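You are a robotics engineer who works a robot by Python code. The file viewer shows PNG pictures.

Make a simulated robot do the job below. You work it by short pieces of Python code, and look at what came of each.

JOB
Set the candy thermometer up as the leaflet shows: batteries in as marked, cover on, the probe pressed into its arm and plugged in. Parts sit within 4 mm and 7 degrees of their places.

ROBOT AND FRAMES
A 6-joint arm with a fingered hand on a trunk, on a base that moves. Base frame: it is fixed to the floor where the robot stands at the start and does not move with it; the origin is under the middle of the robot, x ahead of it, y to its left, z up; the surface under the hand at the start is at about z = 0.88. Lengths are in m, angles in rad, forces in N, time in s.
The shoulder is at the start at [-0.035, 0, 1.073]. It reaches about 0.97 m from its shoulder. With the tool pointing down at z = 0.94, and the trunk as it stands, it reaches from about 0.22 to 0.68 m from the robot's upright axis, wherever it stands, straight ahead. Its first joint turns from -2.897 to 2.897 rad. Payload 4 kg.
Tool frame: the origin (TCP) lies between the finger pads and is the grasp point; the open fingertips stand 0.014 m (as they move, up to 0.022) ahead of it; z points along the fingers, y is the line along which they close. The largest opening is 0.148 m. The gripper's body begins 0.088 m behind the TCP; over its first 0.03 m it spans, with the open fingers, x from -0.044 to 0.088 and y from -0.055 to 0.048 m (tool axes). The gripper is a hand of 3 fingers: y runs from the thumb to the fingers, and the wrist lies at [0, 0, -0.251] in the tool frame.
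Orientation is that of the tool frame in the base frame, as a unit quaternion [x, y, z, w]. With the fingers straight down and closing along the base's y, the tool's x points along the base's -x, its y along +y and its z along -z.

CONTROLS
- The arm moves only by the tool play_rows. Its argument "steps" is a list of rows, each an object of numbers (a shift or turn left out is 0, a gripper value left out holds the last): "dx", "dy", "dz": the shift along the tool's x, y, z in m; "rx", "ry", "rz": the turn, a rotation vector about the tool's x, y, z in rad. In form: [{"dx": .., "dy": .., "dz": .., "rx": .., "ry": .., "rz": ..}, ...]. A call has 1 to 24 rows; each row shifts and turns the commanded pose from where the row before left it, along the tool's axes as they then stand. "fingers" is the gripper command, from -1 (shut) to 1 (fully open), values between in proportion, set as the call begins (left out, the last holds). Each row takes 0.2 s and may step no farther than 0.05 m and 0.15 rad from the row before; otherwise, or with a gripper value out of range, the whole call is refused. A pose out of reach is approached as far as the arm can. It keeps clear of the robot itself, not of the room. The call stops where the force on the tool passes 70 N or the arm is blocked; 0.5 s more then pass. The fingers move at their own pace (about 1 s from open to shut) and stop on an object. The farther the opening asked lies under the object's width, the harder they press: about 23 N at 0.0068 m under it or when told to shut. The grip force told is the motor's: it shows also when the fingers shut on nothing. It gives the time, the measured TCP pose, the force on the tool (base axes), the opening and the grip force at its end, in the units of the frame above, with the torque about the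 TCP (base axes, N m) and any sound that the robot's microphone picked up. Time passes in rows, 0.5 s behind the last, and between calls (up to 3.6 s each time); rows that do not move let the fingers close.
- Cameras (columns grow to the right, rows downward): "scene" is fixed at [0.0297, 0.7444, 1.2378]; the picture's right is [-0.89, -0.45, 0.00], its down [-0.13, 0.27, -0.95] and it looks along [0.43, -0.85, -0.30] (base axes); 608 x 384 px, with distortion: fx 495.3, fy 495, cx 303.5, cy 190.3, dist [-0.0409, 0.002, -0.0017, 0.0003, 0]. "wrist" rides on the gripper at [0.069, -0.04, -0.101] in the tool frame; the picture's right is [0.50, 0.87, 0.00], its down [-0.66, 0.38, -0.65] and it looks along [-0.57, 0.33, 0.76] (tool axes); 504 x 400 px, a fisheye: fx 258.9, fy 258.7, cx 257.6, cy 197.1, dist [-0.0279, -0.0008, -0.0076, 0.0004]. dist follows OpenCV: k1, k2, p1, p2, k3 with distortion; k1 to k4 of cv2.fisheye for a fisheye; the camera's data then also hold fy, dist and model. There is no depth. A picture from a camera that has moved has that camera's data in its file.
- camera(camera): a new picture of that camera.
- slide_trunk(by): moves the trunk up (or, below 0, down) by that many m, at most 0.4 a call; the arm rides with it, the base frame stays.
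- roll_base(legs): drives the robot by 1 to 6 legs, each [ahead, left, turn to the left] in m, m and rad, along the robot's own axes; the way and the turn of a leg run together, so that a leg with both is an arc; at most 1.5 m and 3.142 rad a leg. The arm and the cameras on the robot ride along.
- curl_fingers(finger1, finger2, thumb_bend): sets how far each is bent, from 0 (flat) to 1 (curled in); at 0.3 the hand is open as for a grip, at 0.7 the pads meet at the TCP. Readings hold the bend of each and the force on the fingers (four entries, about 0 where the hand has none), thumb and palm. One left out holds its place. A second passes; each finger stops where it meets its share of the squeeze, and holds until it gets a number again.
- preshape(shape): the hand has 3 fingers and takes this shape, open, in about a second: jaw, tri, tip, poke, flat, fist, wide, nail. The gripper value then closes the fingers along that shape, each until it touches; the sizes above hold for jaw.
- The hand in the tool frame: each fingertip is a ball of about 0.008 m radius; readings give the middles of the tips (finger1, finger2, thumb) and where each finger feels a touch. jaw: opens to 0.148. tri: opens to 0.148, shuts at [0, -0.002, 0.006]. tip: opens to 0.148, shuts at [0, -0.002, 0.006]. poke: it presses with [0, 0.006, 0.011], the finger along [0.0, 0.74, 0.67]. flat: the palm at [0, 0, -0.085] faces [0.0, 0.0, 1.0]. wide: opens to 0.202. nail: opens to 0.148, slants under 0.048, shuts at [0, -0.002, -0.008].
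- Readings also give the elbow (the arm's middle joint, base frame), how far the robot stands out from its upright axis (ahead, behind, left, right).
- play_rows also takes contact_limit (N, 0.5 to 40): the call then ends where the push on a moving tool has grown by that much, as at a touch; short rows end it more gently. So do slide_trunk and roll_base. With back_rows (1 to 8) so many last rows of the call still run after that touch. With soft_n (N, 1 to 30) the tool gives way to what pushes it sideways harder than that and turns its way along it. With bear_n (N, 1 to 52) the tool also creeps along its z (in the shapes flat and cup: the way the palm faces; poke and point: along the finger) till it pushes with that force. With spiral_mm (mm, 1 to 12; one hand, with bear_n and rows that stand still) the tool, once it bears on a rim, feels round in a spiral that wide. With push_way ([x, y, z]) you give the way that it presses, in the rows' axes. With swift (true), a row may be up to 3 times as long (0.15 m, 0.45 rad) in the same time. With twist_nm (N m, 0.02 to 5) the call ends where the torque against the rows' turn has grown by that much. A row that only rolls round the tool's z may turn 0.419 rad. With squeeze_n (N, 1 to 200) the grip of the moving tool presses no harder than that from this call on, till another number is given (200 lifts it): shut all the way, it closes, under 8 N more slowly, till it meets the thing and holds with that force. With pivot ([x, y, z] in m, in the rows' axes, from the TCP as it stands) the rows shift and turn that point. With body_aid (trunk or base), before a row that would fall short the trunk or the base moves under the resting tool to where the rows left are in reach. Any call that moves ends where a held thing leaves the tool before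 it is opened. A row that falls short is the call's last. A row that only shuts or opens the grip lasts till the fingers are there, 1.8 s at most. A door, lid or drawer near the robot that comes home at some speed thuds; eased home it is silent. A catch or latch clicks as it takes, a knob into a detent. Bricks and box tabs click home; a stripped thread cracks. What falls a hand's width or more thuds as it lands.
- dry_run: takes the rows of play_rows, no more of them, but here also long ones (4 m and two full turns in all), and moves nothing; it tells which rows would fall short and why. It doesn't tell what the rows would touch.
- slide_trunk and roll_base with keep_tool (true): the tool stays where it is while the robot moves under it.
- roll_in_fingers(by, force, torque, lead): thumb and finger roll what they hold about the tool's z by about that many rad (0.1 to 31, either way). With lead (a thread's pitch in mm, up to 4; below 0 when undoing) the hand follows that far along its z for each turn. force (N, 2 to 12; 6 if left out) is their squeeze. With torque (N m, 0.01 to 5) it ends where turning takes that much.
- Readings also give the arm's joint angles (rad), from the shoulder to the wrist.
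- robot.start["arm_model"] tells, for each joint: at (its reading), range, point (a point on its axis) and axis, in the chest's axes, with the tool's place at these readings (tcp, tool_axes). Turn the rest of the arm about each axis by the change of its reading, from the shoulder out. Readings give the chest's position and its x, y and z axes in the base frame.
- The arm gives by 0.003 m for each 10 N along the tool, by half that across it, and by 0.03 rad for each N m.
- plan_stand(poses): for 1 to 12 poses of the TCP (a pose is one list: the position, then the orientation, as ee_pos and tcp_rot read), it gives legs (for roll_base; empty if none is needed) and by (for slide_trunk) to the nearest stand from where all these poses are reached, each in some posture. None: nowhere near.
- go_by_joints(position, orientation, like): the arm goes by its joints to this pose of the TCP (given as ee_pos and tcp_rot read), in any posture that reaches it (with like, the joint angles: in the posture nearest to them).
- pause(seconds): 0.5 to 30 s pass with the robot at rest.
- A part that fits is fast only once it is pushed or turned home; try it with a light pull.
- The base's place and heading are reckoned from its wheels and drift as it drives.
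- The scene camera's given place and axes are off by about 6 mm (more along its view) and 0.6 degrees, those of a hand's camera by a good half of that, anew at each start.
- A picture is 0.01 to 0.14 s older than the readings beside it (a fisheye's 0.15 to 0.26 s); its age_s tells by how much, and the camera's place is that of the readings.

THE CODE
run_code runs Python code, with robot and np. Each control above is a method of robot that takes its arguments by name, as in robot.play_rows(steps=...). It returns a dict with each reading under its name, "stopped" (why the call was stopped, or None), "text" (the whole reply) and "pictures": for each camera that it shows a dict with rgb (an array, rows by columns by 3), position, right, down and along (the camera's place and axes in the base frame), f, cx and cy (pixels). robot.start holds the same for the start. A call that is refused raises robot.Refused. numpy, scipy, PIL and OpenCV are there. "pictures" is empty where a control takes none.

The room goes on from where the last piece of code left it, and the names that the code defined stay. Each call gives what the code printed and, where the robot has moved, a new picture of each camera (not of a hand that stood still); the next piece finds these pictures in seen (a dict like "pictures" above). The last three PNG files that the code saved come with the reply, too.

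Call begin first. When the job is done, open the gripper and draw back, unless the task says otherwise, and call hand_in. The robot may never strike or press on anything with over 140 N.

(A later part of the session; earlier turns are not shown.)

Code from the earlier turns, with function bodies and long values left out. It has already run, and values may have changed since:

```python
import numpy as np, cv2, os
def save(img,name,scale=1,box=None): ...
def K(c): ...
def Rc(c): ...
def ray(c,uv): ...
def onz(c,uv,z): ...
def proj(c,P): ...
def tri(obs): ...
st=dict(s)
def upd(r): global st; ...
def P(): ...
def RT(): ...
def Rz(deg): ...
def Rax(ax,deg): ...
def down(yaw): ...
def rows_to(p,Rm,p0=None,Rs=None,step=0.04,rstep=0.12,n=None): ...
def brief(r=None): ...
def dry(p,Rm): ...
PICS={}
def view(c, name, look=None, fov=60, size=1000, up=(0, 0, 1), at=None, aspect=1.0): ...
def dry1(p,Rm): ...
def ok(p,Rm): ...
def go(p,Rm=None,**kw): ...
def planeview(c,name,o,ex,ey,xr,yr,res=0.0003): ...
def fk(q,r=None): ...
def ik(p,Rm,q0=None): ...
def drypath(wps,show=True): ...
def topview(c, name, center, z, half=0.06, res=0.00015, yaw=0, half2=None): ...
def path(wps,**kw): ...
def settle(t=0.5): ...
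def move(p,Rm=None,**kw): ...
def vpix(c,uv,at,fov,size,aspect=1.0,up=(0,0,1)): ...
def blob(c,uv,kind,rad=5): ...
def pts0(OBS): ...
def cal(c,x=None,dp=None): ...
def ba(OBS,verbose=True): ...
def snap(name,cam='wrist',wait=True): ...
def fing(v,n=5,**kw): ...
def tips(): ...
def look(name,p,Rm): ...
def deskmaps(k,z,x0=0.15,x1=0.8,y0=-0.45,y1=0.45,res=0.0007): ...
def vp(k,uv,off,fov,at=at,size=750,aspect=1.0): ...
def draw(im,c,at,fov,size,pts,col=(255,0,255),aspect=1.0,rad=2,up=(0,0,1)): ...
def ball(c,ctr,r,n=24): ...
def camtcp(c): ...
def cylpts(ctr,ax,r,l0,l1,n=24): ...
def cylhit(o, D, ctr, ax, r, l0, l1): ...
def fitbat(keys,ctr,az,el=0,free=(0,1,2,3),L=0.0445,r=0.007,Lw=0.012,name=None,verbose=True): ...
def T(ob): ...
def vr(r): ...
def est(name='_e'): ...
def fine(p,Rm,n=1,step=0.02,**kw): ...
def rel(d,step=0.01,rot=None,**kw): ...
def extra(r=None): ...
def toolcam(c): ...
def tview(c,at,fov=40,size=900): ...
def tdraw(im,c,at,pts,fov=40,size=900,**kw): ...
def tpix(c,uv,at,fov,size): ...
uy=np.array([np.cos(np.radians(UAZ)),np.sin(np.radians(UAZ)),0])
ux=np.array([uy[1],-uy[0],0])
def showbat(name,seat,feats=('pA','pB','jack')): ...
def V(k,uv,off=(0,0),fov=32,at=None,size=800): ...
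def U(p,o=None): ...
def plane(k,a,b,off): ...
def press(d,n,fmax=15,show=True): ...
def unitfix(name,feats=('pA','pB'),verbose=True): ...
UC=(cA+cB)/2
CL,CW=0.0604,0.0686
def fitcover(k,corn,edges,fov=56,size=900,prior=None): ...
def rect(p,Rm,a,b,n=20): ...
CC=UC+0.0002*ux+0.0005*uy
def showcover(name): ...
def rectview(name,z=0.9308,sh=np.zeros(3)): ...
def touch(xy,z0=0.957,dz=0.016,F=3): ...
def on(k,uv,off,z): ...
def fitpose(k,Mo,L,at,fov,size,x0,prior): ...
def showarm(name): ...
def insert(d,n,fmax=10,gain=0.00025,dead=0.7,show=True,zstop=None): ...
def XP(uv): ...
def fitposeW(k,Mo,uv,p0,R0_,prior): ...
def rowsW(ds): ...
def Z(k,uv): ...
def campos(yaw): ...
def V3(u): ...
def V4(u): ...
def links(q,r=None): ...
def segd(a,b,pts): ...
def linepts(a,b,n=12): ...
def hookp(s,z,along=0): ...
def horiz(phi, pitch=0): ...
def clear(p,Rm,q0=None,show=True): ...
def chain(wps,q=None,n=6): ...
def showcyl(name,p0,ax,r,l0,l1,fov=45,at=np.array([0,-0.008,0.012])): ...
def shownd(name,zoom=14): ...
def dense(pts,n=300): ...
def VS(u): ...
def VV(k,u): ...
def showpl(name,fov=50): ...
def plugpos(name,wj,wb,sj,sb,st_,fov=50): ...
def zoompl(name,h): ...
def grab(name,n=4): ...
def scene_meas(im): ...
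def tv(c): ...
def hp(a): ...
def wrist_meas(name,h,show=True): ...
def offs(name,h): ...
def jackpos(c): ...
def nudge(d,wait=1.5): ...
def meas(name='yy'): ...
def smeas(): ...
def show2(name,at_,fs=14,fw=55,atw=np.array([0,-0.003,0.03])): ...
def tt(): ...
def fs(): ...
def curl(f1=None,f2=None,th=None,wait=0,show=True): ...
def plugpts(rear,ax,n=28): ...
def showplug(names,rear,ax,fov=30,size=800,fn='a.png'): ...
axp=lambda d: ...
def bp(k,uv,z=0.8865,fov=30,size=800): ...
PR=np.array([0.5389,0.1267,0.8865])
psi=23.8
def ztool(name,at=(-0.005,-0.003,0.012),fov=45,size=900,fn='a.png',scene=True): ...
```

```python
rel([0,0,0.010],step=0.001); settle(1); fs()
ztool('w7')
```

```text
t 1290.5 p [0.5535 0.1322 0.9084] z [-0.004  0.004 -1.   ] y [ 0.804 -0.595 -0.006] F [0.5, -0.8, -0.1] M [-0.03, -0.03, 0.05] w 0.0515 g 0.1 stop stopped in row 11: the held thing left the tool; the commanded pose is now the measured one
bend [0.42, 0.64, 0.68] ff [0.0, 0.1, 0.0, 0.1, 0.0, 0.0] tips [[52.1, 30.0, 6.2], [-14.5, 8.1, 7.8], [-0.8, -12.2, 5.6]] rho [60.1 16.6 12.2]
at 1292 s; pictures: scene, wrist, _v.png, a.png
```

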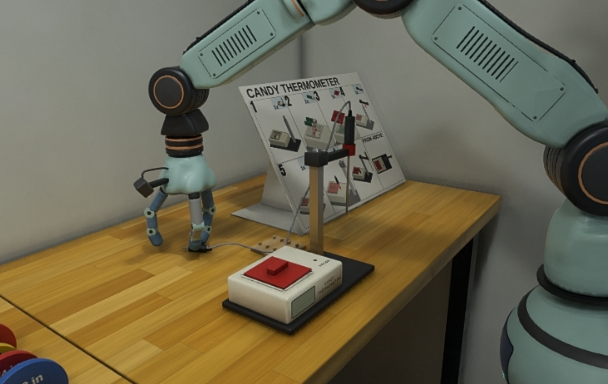

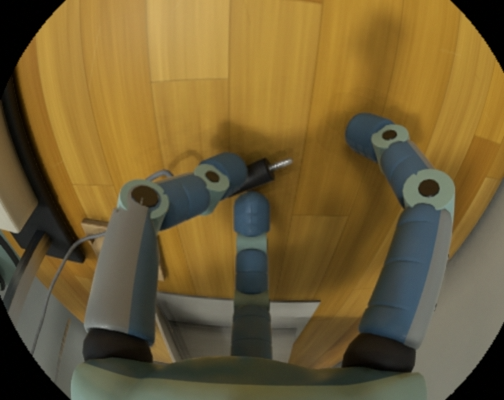

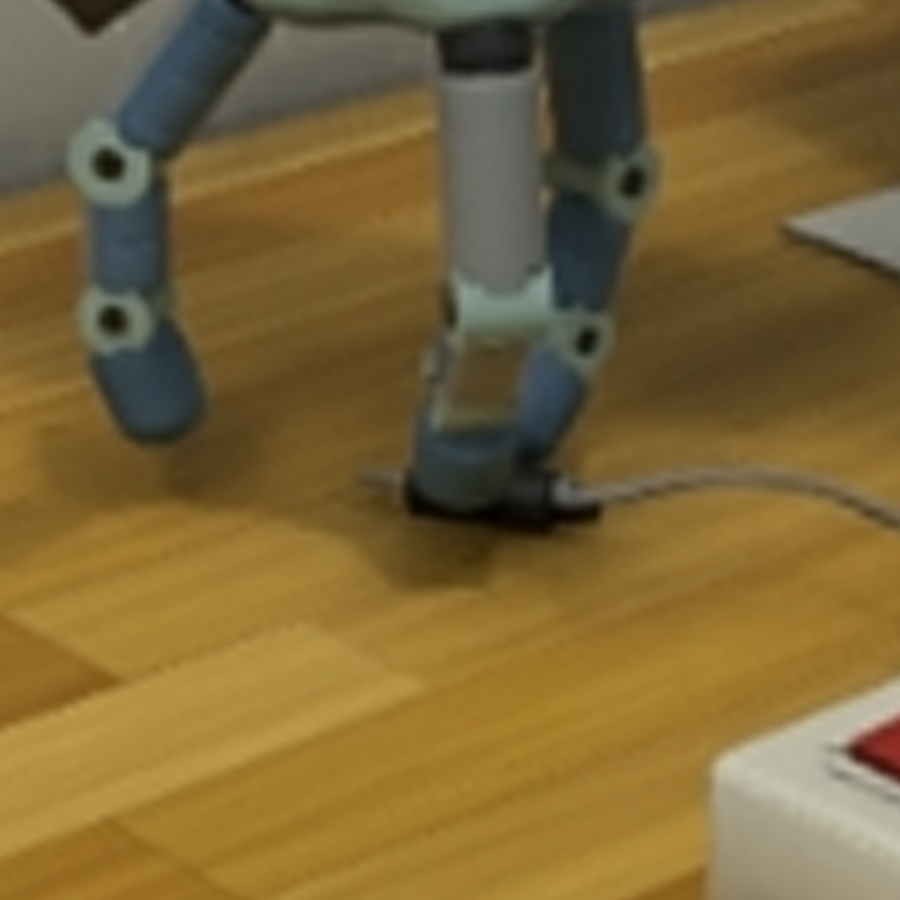

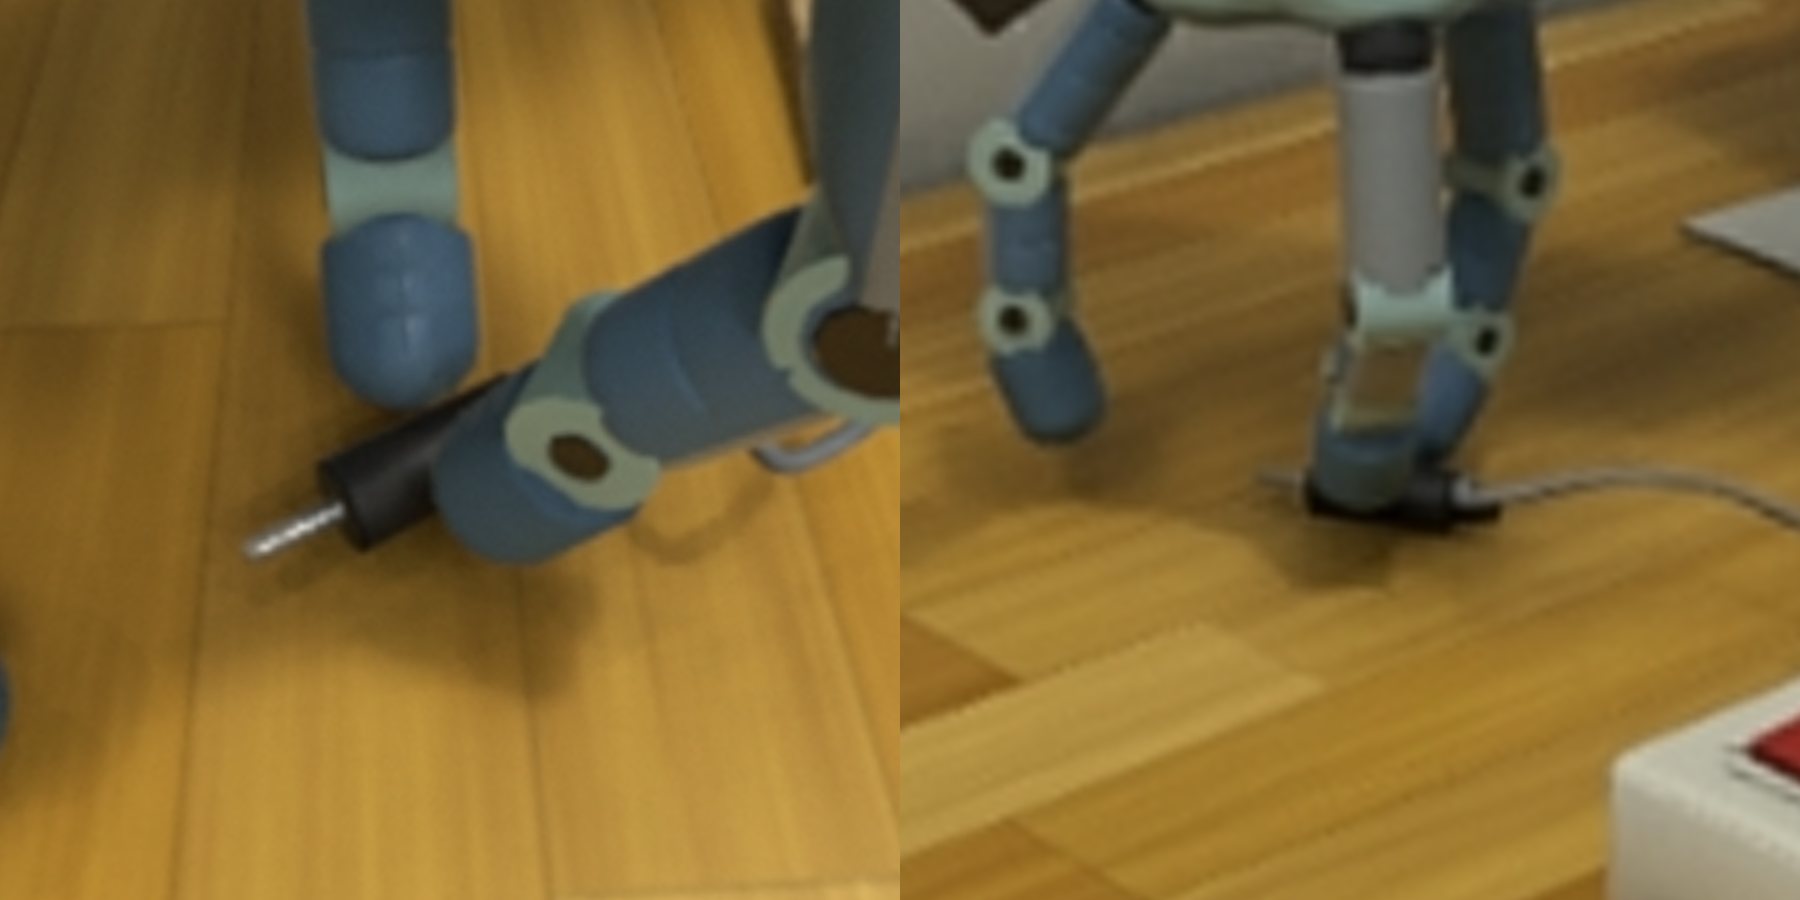

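```python
upd(robot.play_rows(steps=[{}],squeeze_n=200))
curl(f2=0.60,th=0.60,wait=0.5)
snap('w8'); showplug(['w8'],PR,axp(psi),fov=30)
```

```text
bend [0.42, 0.6, 0.6] ff [0.0, 0.0, 0.0, 0.0, 0.0, 0.1] tips [[52.1, 30.0, 6.2], [-23.0, 12.6, 5.6], [0.2, -27.5, 6.0]] rho [60.1 26.2 27.5]
at 1295 s; pictures: scene, wrist, _v.png, a.png
```

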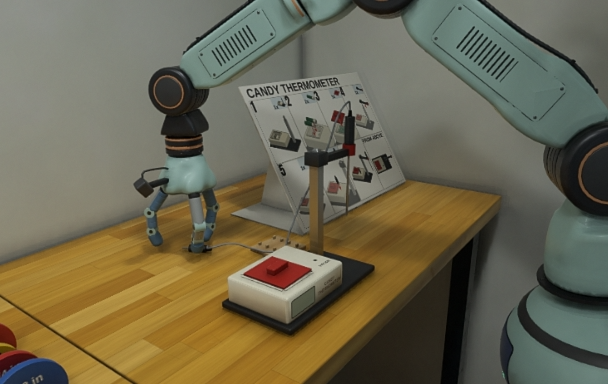

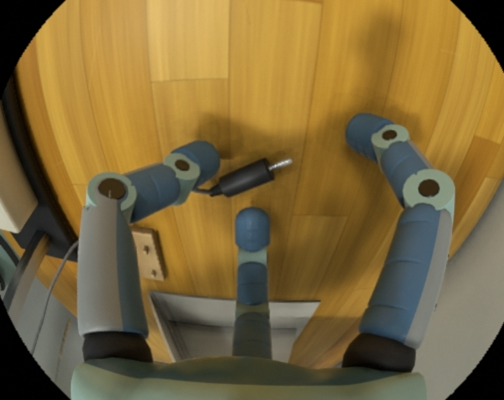

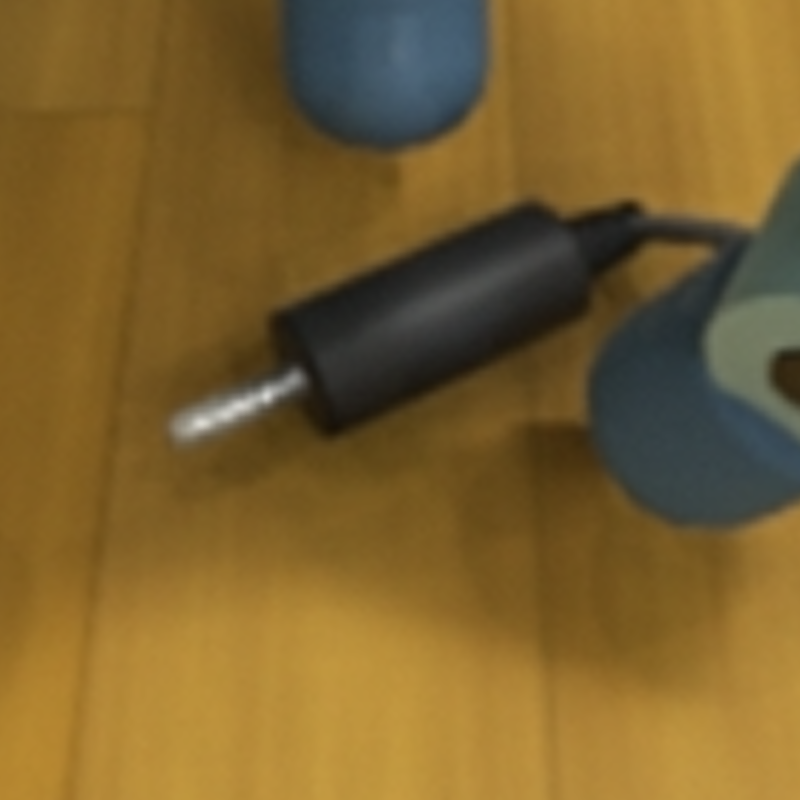

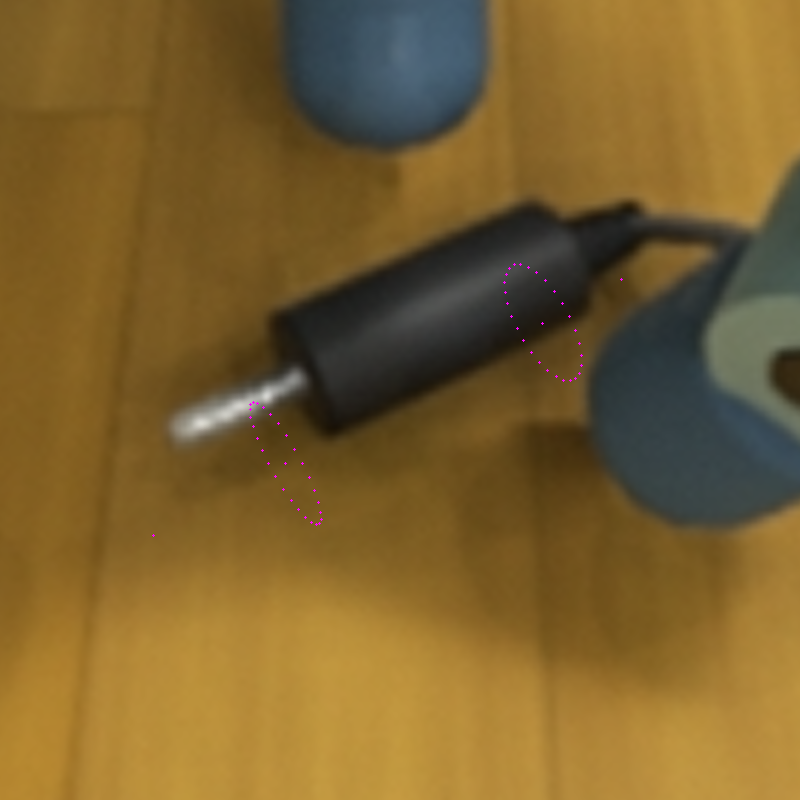

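```python
at=PR+axp(psi)*0.017
q=np.array([bp('w8',u) for u in [(168,432),(301,375),(560,257),(640,220)]]); print(q.round(4),np.linalg.norm(np.diff(q,axis=0),axis=1))
psi=np.degrees(np.arctan2(*(q[0]-q[3])[[1,0]])); PR=q[1]-axp(psi)*0.030; print(psi,PR)
tcp=PR+axp(psi)*(0.009+0.00835); tcp[2]=0.902
fine(tcp,down(psi-150),n=2)
tcp[2]=0.8955
fine(tcp,down(psi-150),n=2,step=0.002); fs()
```

```text
[[0.5769 0.1336 0.8865]
 [0.5635 0.1291 0.8865]
 [0.5353 0.1188 0.8865]
 [0.5259 0.1153 0.8865]] [0.0141 0.0301 0.01  ]
19.695587143965728 [0.5353 0.119  0.8865]
est [0.5519 0.1254 0.9028] err [0.0003 0.0006 0.0008] rot err deg [ 0.38 -0.3  -0.22] F [-0.2, -0.6, -0.2]
est [0.552  0.1239 0.8951] err [ 0.0003 -0.0009 -0.0004] rot err deg [-0.28  0.    0.18] F [0.2, -0.3, 0.0]
bend [0.42, 0.6, 0.6] ff [0.0, 0.0, 0.1, 0.0, 0.0, 0.1] tips [[52.1, 30.0, 6.2], [-23.0, 12.6, 5.6], [0.2, -27.5, 6.0]] rho [60.1 26.2 27.5]
at 1299 s; pictures: scene, wrist
```

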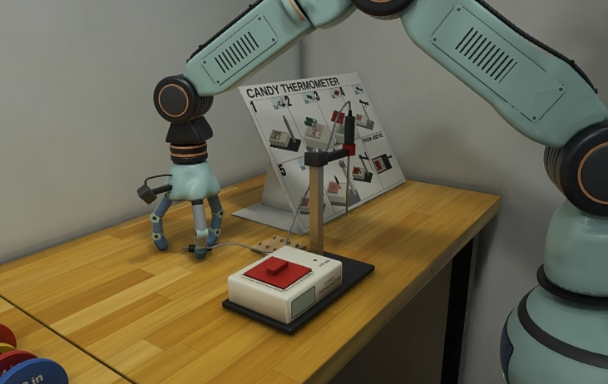

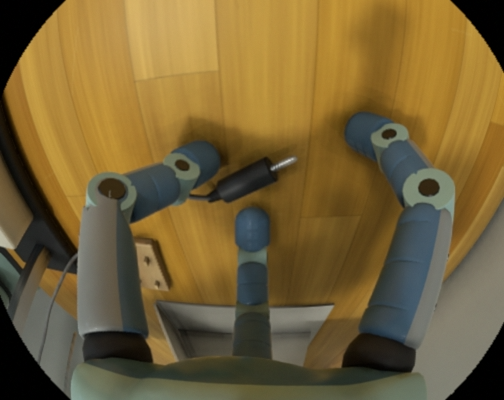

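```python
upd(robot.play_rows(steps=[{}],squeeze_n=14))
for b in [0.63,0.655,0.68,0.70]:
    curl(f2=b,th=b,wait=0.5); print(st['mean force'])
ztool('w9')
```

```text
bend [0.42, 0.63, 0.63] ff [0.1, 0.1, 0.1, 0.0, 0.0, 0.0] tips [[52.1, 30.0, 6.2], [-18.0, 10.8, 6.3], [0.3, -20.8, 5.7]] rho [60.1 21.  20.8]
[0.2, 0.25, -0.16]
bend [0.42, 0.65, 0.64] ff [0.0, 0.0, 0.1, 0.0, 0.0, 0.0] tips [[52.1, 30.0, 6.2], [-14.8, 9.1, 5.9], [0.4, -18.4, 5.5]] rho [60.1 17.4 18.4]
[-0.44, 0.06, 0.01]
bend [0.42, 0.65, 0.67] ff [0.1, 10.3, 0.0, 0.0, 7.1, 0.1] tips [[52.1, 30.0, 6.2], [-13.0, 9.3, 8.0], [0.9, -12.0, 5.0]] rho [60.1 16.  12. ]
[0.14, -0.28, 3.55]
bend [0.42, 0.64, 0.7] ff [0.0, 12.2, 0.0, 0.0, 6.4, 0.0] tips [[52.1, 30.0, 6.2], [-12.9, 11.1, 9.1], [-0.1, -9.1, 7.5]] rho [60.1 17.   9.1]
[-0.86, -0.04, 5.68]
at 1306 s; pictures: scene, wrist, _v.png, a.png
```

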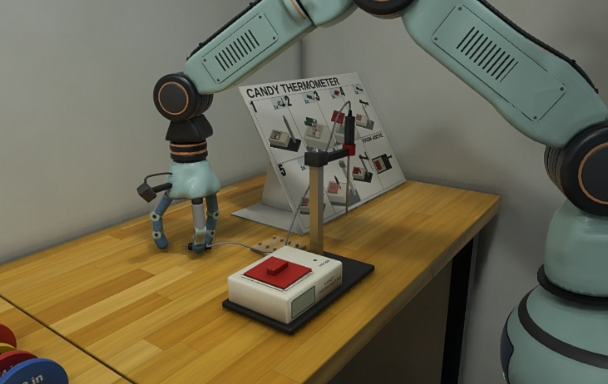

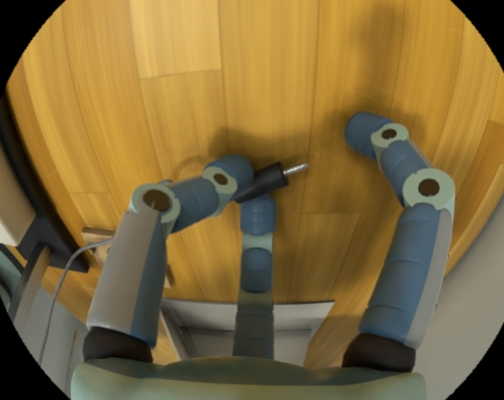

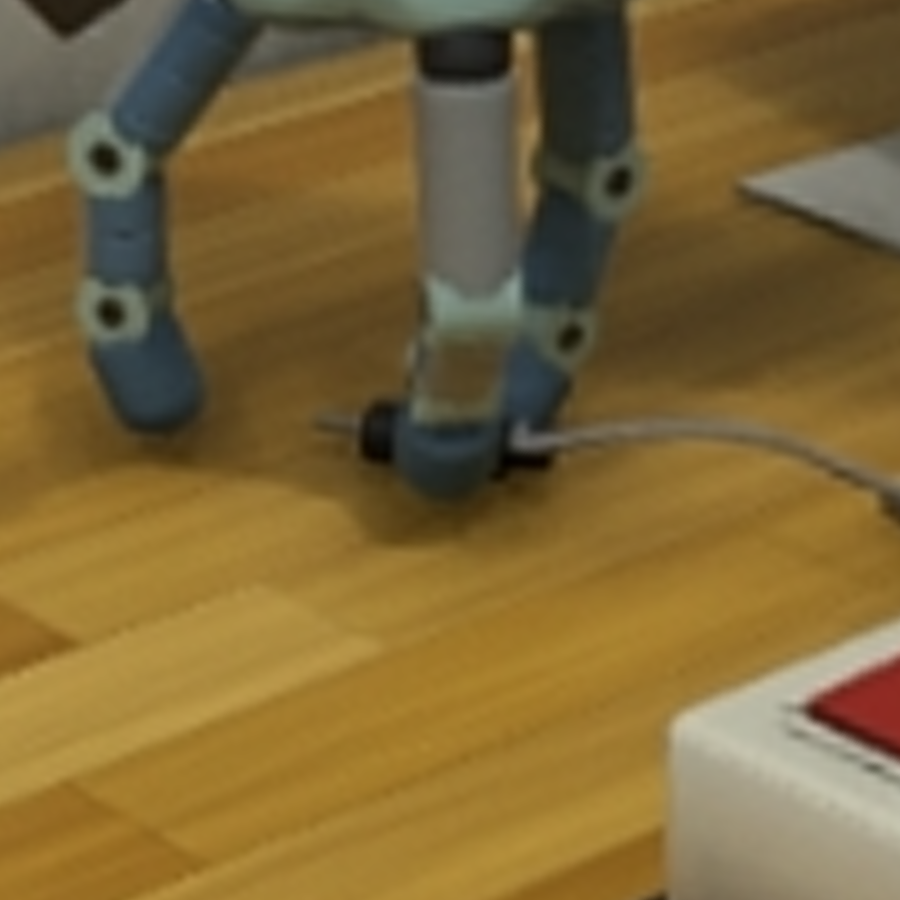

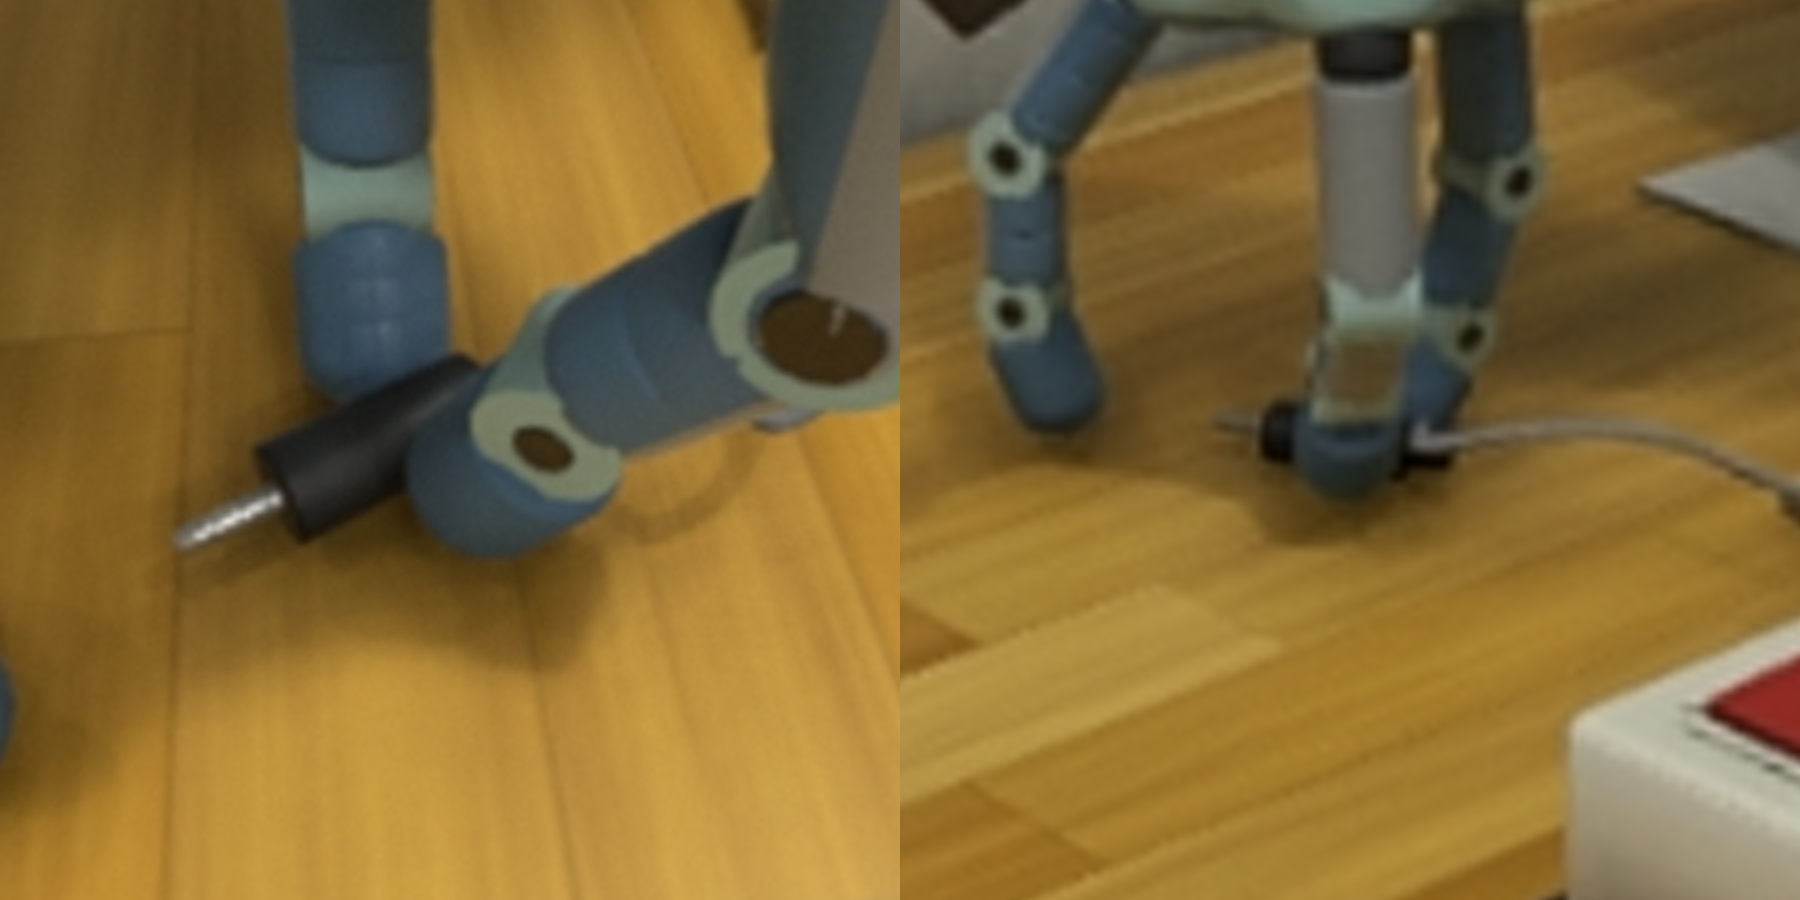

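```python
for d in [0.002,0.002,0.004,0.008]:
    rel([0,0,d],step=0.001); settle(0.5); fs(); print(st['mean force'])
    if st['finger forces'][4]<0.5: break
ztool('w10')
```

```text
t 1307.0 p [0.5503 0.1238 0.8995] z [-0.001 -0.007 -1.   ] y [ 0.765 -0.644  0.004] F [-0.6, 0.4, 1.7] M [0.0, -0.04, -0.04] w 0.049 g 7.0 stop stopped in row 1: the held thing left the tool; the commanded pose is now the measured one
bend [0.42, 0.64, 0.68] ff [0.0, 4.0, 0.1, 0.0, 2.6, 0.0] tips [[52.1, 30.0, 6.2], [-13.0, 11.2, 8.7], [0.0, -11.0, 4.7]] rho [60.1 17.2 11. ]
[-0.41, 0.1, 1.54]
t 1308.4 p [0.5516 0.1233 0.9   ] z [-0.001 -0.007 -1.   ] y [ 0.765 -0.644  0.004] F [-0.5, 0.0, -0.3] M [0.0, -0.01, -0.01] w 0.0499 g 3.8 stop None
bend [0.42, 0.64, 0.68] ff [0.0, 3.2, 0.0, 0.0, 3.2, 0.1] tips [[52.1, 30.0, 6.2], [-12.4, 11.1, 9.7], [-0.4, -9.2, 5.4]] rho [60.1 16.6  9.2]
[-0.07, 0.01, -0.05]
t 1310.2 p [0.5511 0.1221 0.9033] z [-0.    -0.004 -1.   ] y [ 0.765 -0.644  0.003] F [0.1, 0.0, 0.1] M [-0.01, 0.0, 0.03] w 0.0499 g 2.9 stop None
bend [0.42, 0.64, 0.68] ff [0.1, 3.2, 0.1, 0.0, 3.1, 0.0] tips [[52.1, 30.0, 6.2], [-12.4, 11.1, 9.7], [-0.4, -9.2, 5.4]] rho [60.1 16.6  9.2]
[0.44, -0.08, 0.07]
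t 1312.8 p [0.5526 0.123  0.9129] z [-0.001 -0.007 -1.   ] y [ 0.765 -0.644  0.004] F [0.2, 0.0, -0.1] M [-0.01, 0.01, -0.02] w 0.0499 g 3.1 stop None
bend [0.42, 0.64, 0.68] ff [0.0, 3.2, 0.0, 0.1, 3.3, 0.0] tips [[52.1, 30.0, 6.2], [-12.4, 11.1, 9.7], [-0.4, -9.2, 5.4]] rho [60.1 16.6  9.2]
[0.01, -0.48, -0.35]
at 1314 s; pictures: scene, wrist, _v.png, a.png
```

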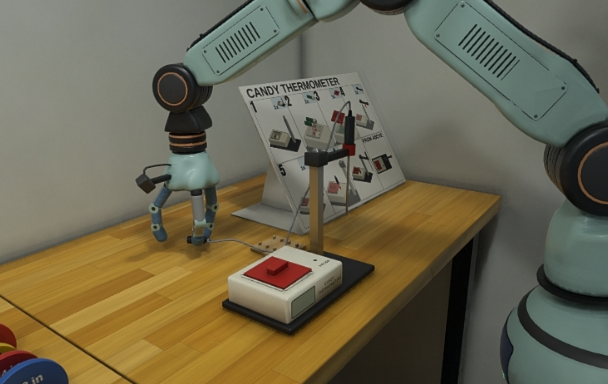

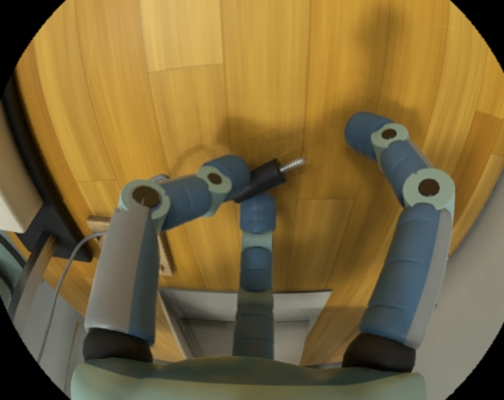

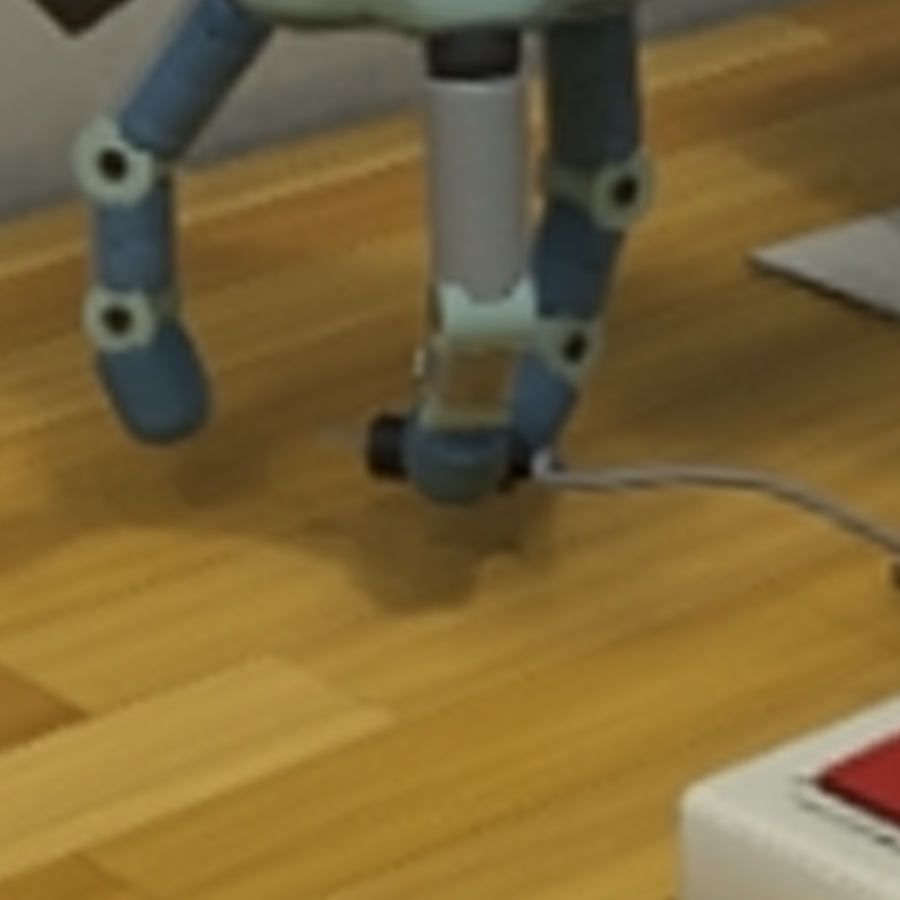

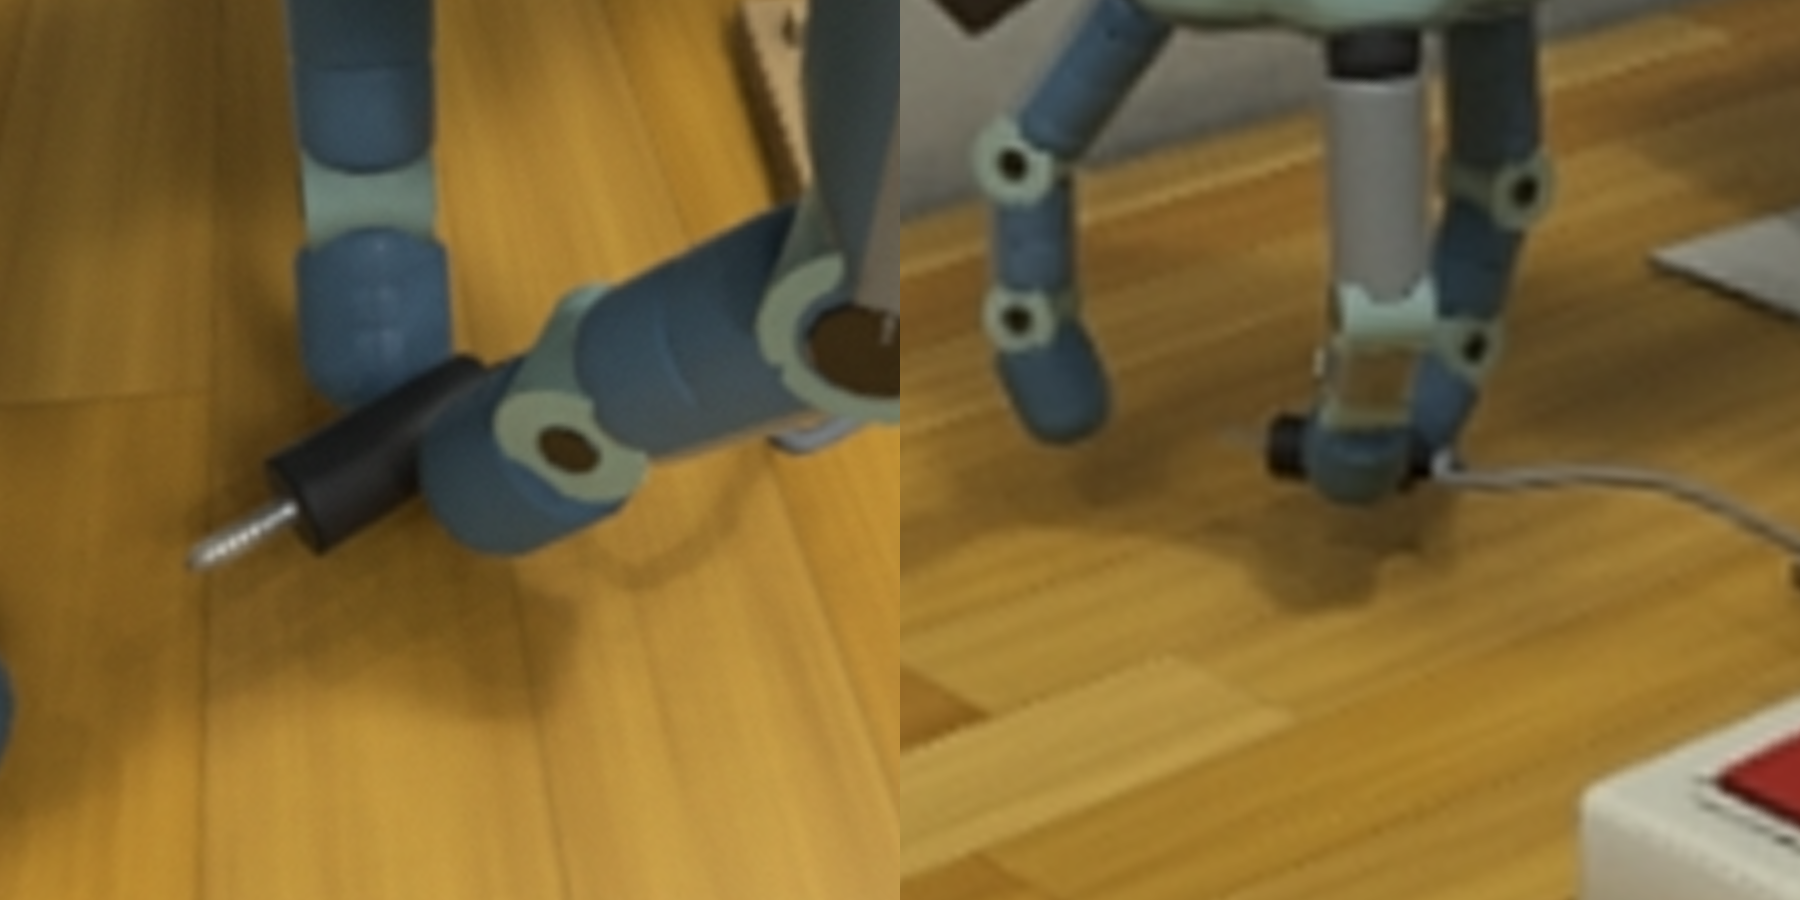

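```python
def pinch():
    t=tt(); return (t[1]+t[2])/2
tgt=np.array([0.545,0.185,0.922]); Rv=down(-150)
pv=tgt+Rv@pinch()
Rl=Rax([0,1,0],-35)@Rv
print('tool z leaned',Rl[:,2])
pl=np.array([pv[0],pv[1],0.888])-Rl@pinch()
print(pl); chain([(tgt,Rv),(pl,Rl)]); drypath([(tgt,Rv),(pl,Rl)])
rel([0,0,0.009],step=0.003)
move(tgt,Rv,step=0.006,rstep=0.04); fs()
ztool('w11')
```

```text
tool z leaned [ 0.5736  0.     -0.8192]
[0.5398 0.185  0.8971]
[0.545 0.185 0.922] q [-0.32  0.62 -0.    1.32 -0.06  1.05  1.39] err 0.0 elbow [0.24 0.08 1.31] {'stand': [0.19, 0.183, 0.187, 0.226], 'leaf': [0.38, 0.301, 0.231, 0.225]}
[0.54  0.185 0.897] q [-0.41  0.43 -0.    1.94 -1.47  0.29  2.81] err 0.0 elbow [0.19 0.08 1.36] {'stand': [0.244, 0.197, 0.109, 0.114], 'leaf': [0.446, 0.361, 0.254, 0.215]}
3 every row is in reach
t 1314.9 p [0.5518 0.1223 0.9218] z [ 0.001 -0.006 -1.   ] y [ 0.765 -0.644  0.005] F [0.6, -0.3, -0.3] M [0.01, 0.0, 0.0] w 0.0499 g 2.8 stop None
t 1317.6 p [0.5446 0.1836 0.9206] z [ 0.001 -0.002 -1.   ] y [ 0.502 -0.865  0.002] F [0.1, -0.3, -1.1] M [0.02, -0.03, -0.01] w 0.0499 g 3.3 stop None
bend [0.42, 0.64, 0.68] ff [0.0, 3.1, 0.1, 0.1, 3.2, 0.1] tips [[52.1, 30.0, 6.2], [-12.4, 11.1, 9.7], [-0.4, -9.2, 5.4]] rho [60.1 16.6  9.2]
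at 1319 s; pictures: scene, wrist, _v.png, a.png
```

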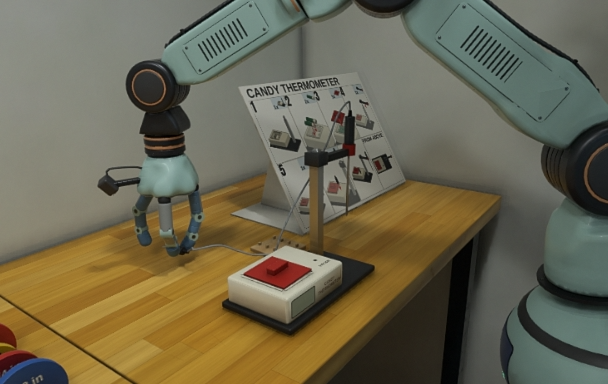

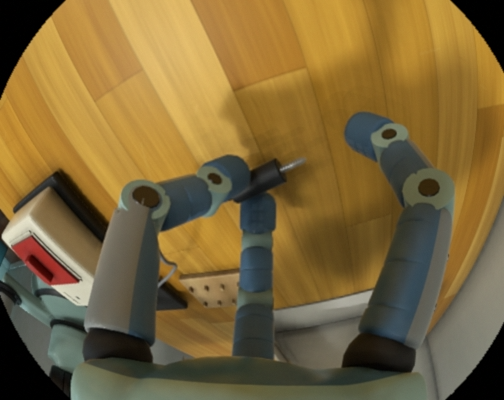

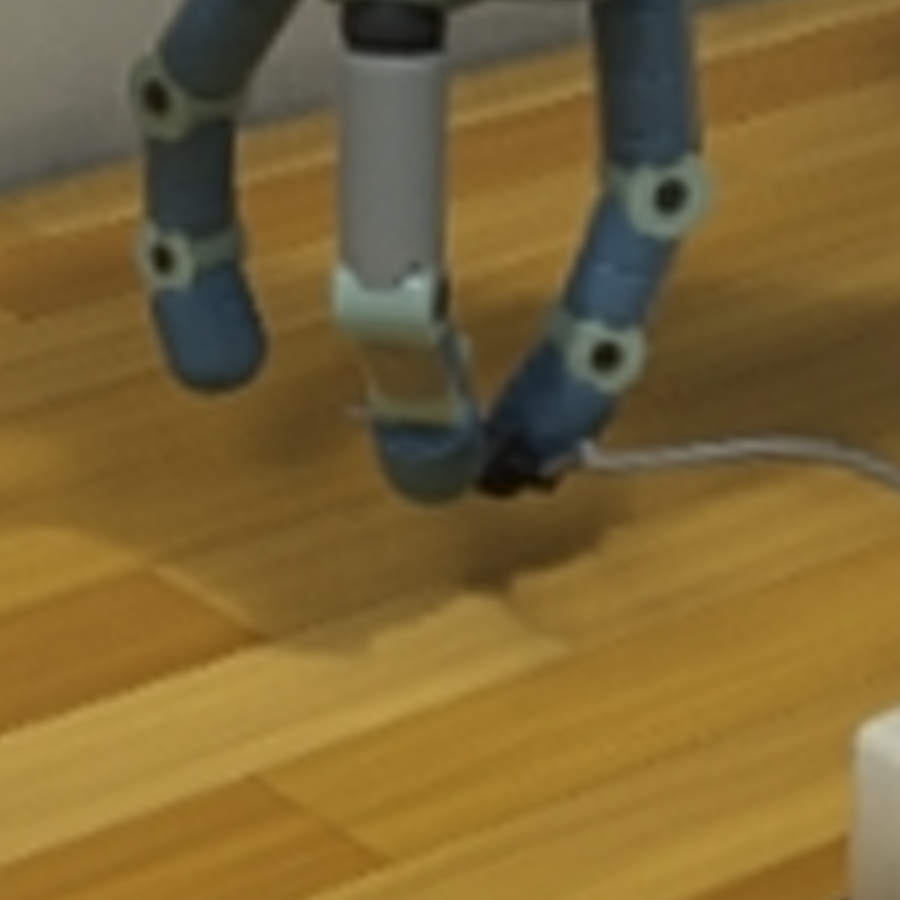

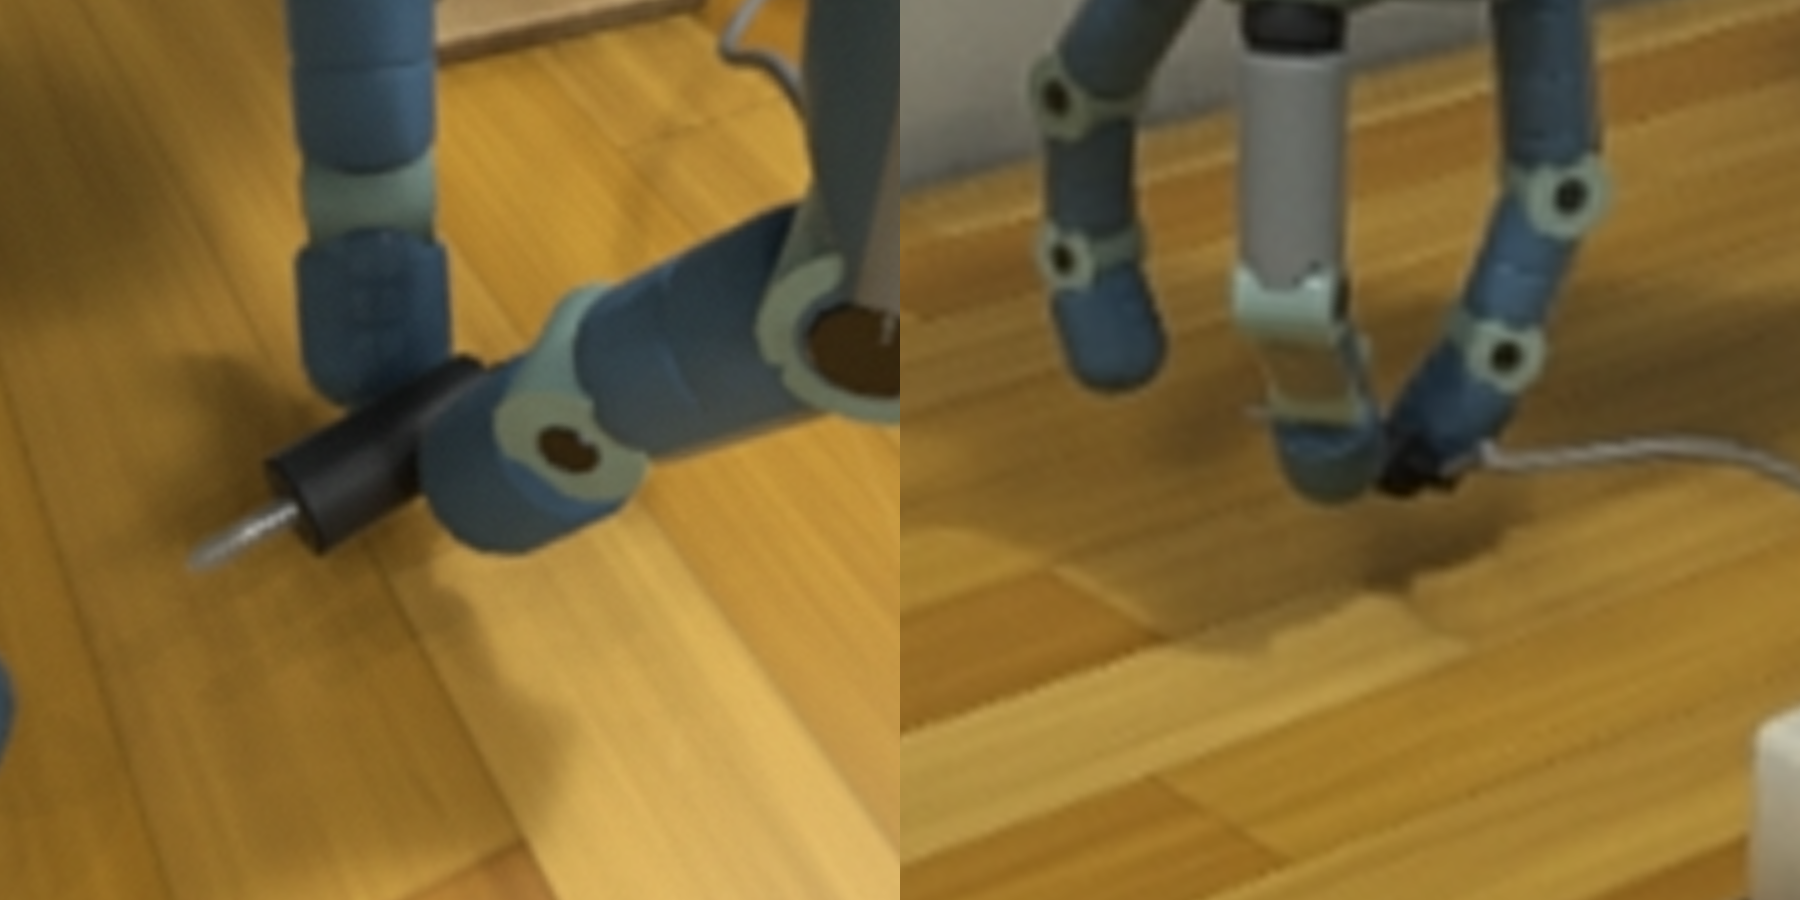

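```python
for ps in [50,70,90,110]:
    pv=np.array([0.535,0.205,0.888])
    Rv=down(ps-150); axl=np.cross(axp(ps),[0,0,1.])
    Rl=Rax(axl,45)@Rv
    print(ps,'z',Rl[:,2].round(2))
    chain([(pv+[0,0,0.025]-Rv@pinch(),Rv),(pv-Rl@pinch(),Rl)])
```

```text
50 z [ 0.45  0.54 -0.71]
[0.535 0.211 0.921] q [-0.37  0.62 -0.    1.32 -0.07  1.04  0.57] err 0.0 elbow [0.24 0.09 1.31] {'stand': [0.196, 0.193, 0.197, 0.23], 'leaf': [0.386, 0.314, 0.257, 0.25]}
[0.531 0.206 0.897] q [-0.15  0.46 -0.    1.99  1.79  0.48 -1.34] err 0.0 elbow [0.21 0.03 1.35] {'stand': [0.22, 0.14, 0.07, 0.079], 'leaf': [0.413, 0.307, 0.141, 0.141]}
70 z [ 0.24  0.66 -0.71]
[0.533 0.211 0.921] q [-0.37  0.61 -0.    1.33 -0.07  1.04  0.23] err 0.0 elbow [0.24 0.09 1.31] {'stand': [0.197, 0.193, 0.198, 0.228], 'leaf': [0.388, 0.316, 0.257, 0.249]}
[0.531 0.205 0.897] q [-0.07  0.54 -0.    1.81  1.29  0.72 -1.17] err 0.0 elbow [0.24 0.02 1.33] {'stand': [0.193, 0.119, 0.082, 0.137], 'leaf': [0.379, 0.268, 0.089, 0.089]}
90 z [ 0.    0.71 -0.71]
[0.531 0.21  0.921] q [-0.37  0.61  0.    1.34 -0.07  1.03 -0.12] err 0.0 elbow [0.24 0.09 1.32] {'stand': [0.199, 0.194, 0.198, 0.226], 'leaf': [0.39, 0.317, 0.256, 0.248]}
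[0.531 0.203 0.897] q [-0.04  0.66 -0.    1.56  0.98  1.   -1.14] err 0.0 elbow [0.27 0.01 1.3 ] {'stand': [0.155, 0.107, 0.1, 0.191], 'leaf': [0.338, 0.226, 0.066, 0.067]}
110 z [-0.24  0.66 -0.71]
[0.529 0.208 0.921] q [-0.37  0.6  -0.    1.35 -0.07  1.03 -0.47] err 0.0 elbow [0.24 0.09 1.32] {'stand': [0.2, 0.194, 0.197, 0.224], 'leaf': [0.391, 0.317, 0.255, 0.246]}
[0.532 0.202 0.897] q [-0.06  0.8  -0.    1.25  0.77  1.3  -1.18] err 0.0 elbow [0.3  0.02 1.25] {'stand': [0.107, 0.092, 0.109, 0.221], 'leaf': [0.292, 0.185, 0.077, 0.1]}
at 1319 s; pictures: none, as the robot has not moved
```

```python
from scipy.optimize import least_squares
AT=np.array([0.004,0.006,0.014])
def tv(name,fov=30,size=900,at=None):
    at=AT if at is None else np.array(at)
    return np.ascontiguousarray(np.array(tview(PICS[name],at,fov=fov,size=size)))
im=tv('w11'); 
rear0=pinch()+np.array([0,0,0.003])-np.array([0.866,0.5,0])*0.009
tdraw(im,PICS['w11'],AT,plugpts(rear0,[0.866,0.5,0]),fov=30,size=900,rad=1)
save(im,'a.png')
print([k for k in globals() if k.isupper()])
```

```text
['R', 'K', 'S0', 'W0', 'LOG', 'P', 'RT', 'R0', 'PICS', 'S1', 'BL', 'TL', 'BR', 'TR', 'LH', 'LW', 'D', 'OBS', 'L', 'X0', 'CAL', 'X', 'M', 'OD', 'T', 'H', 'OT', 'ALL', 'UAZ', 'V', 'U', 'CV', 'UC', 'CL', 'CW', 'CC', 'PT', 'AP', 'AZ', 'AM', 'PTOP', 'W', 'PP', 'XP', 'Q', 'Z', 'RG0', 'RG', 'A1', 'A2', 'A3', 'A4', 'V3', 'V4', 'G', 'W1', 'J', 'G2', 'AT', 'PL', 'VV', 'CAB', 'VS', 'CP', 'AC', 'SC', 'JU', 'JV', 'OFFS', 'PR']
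at 1319 s; pictures: a.png
```

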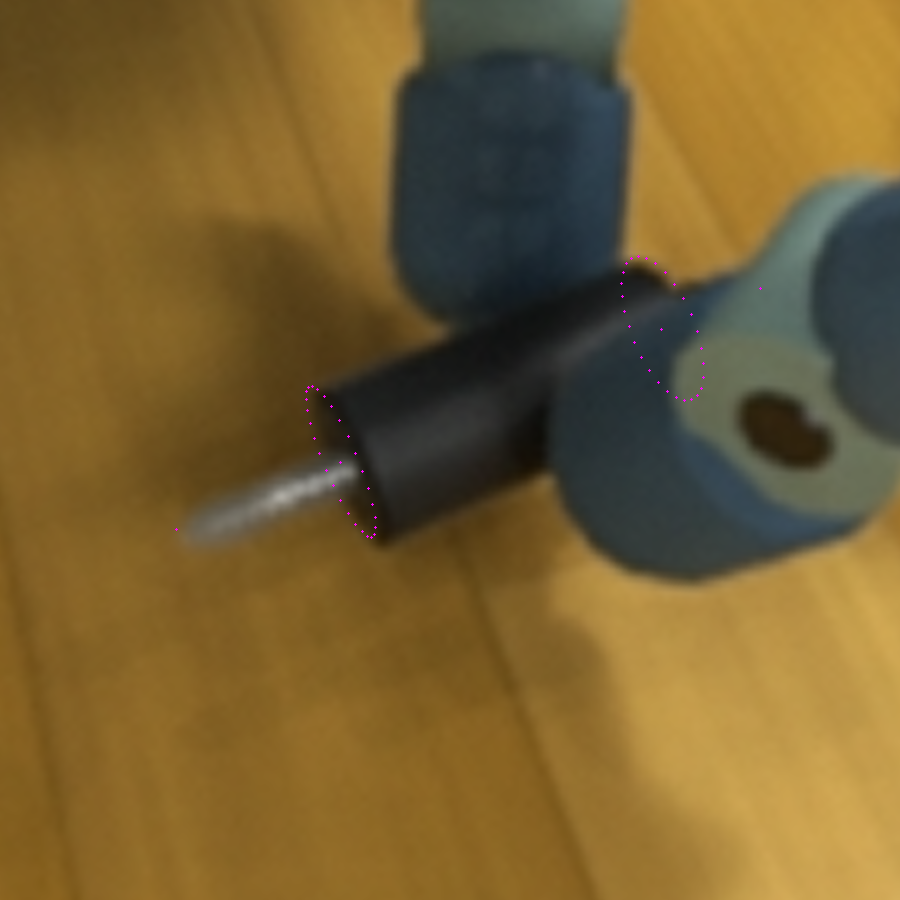

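```python
print(ux,uy,UC,CC,CL,CW)
Rv=down(-159.25)
rel([0,0,0.02],step=0.005)
move(np.array([0.455,0.205,0.962]),Rv,step=0.008,rstep=0.04); fs()
snap('h1'); 
im=topview(cal(PICS['h1']),'a.png',np.array([0.385,0.205]),0.931,half=0.09,res=0.0002)
```

```text
[ 0.987  -0.1607  0.    ] [0.1607 0.987  0.    ] [0.3362 0.2215 0.    ] [0.3365 0.2219 0.    ] 0.0604 0.0686
t 1319.9 p [0.5449 0.1854 0.9407] z [ 0.001 -0.002 -1.   ] y [ 0.502 -0.865  0.002] F [-0.3, -0.1, -1.2] M [-0.02, 0.0, -0.01] w 0.0499 g 2.7 stop None
t 1322.7 p [0.4539 0.2065 0.9631] z [-0.002 -0.    -1.   ] y [ 0.354 -0.935 -0.   ] F [-0.2, -0.1, -0.3] M [-0.03, 0.02, -0.03] w 0.0499 g 3.0 stop None
bend [0.42, 0.64, 0.68] ff [0.0, 3.0, 0.1, 0.0, 3.1, 0.0] tips [[52.1, 30.0, 6.2], [-12.4, 11.1, 9.7], [-0.4, -9.2, 5.4]] rho [60.1 16.6  9.2]
at 1324 s; pictures: scene, wrist, a.png
```

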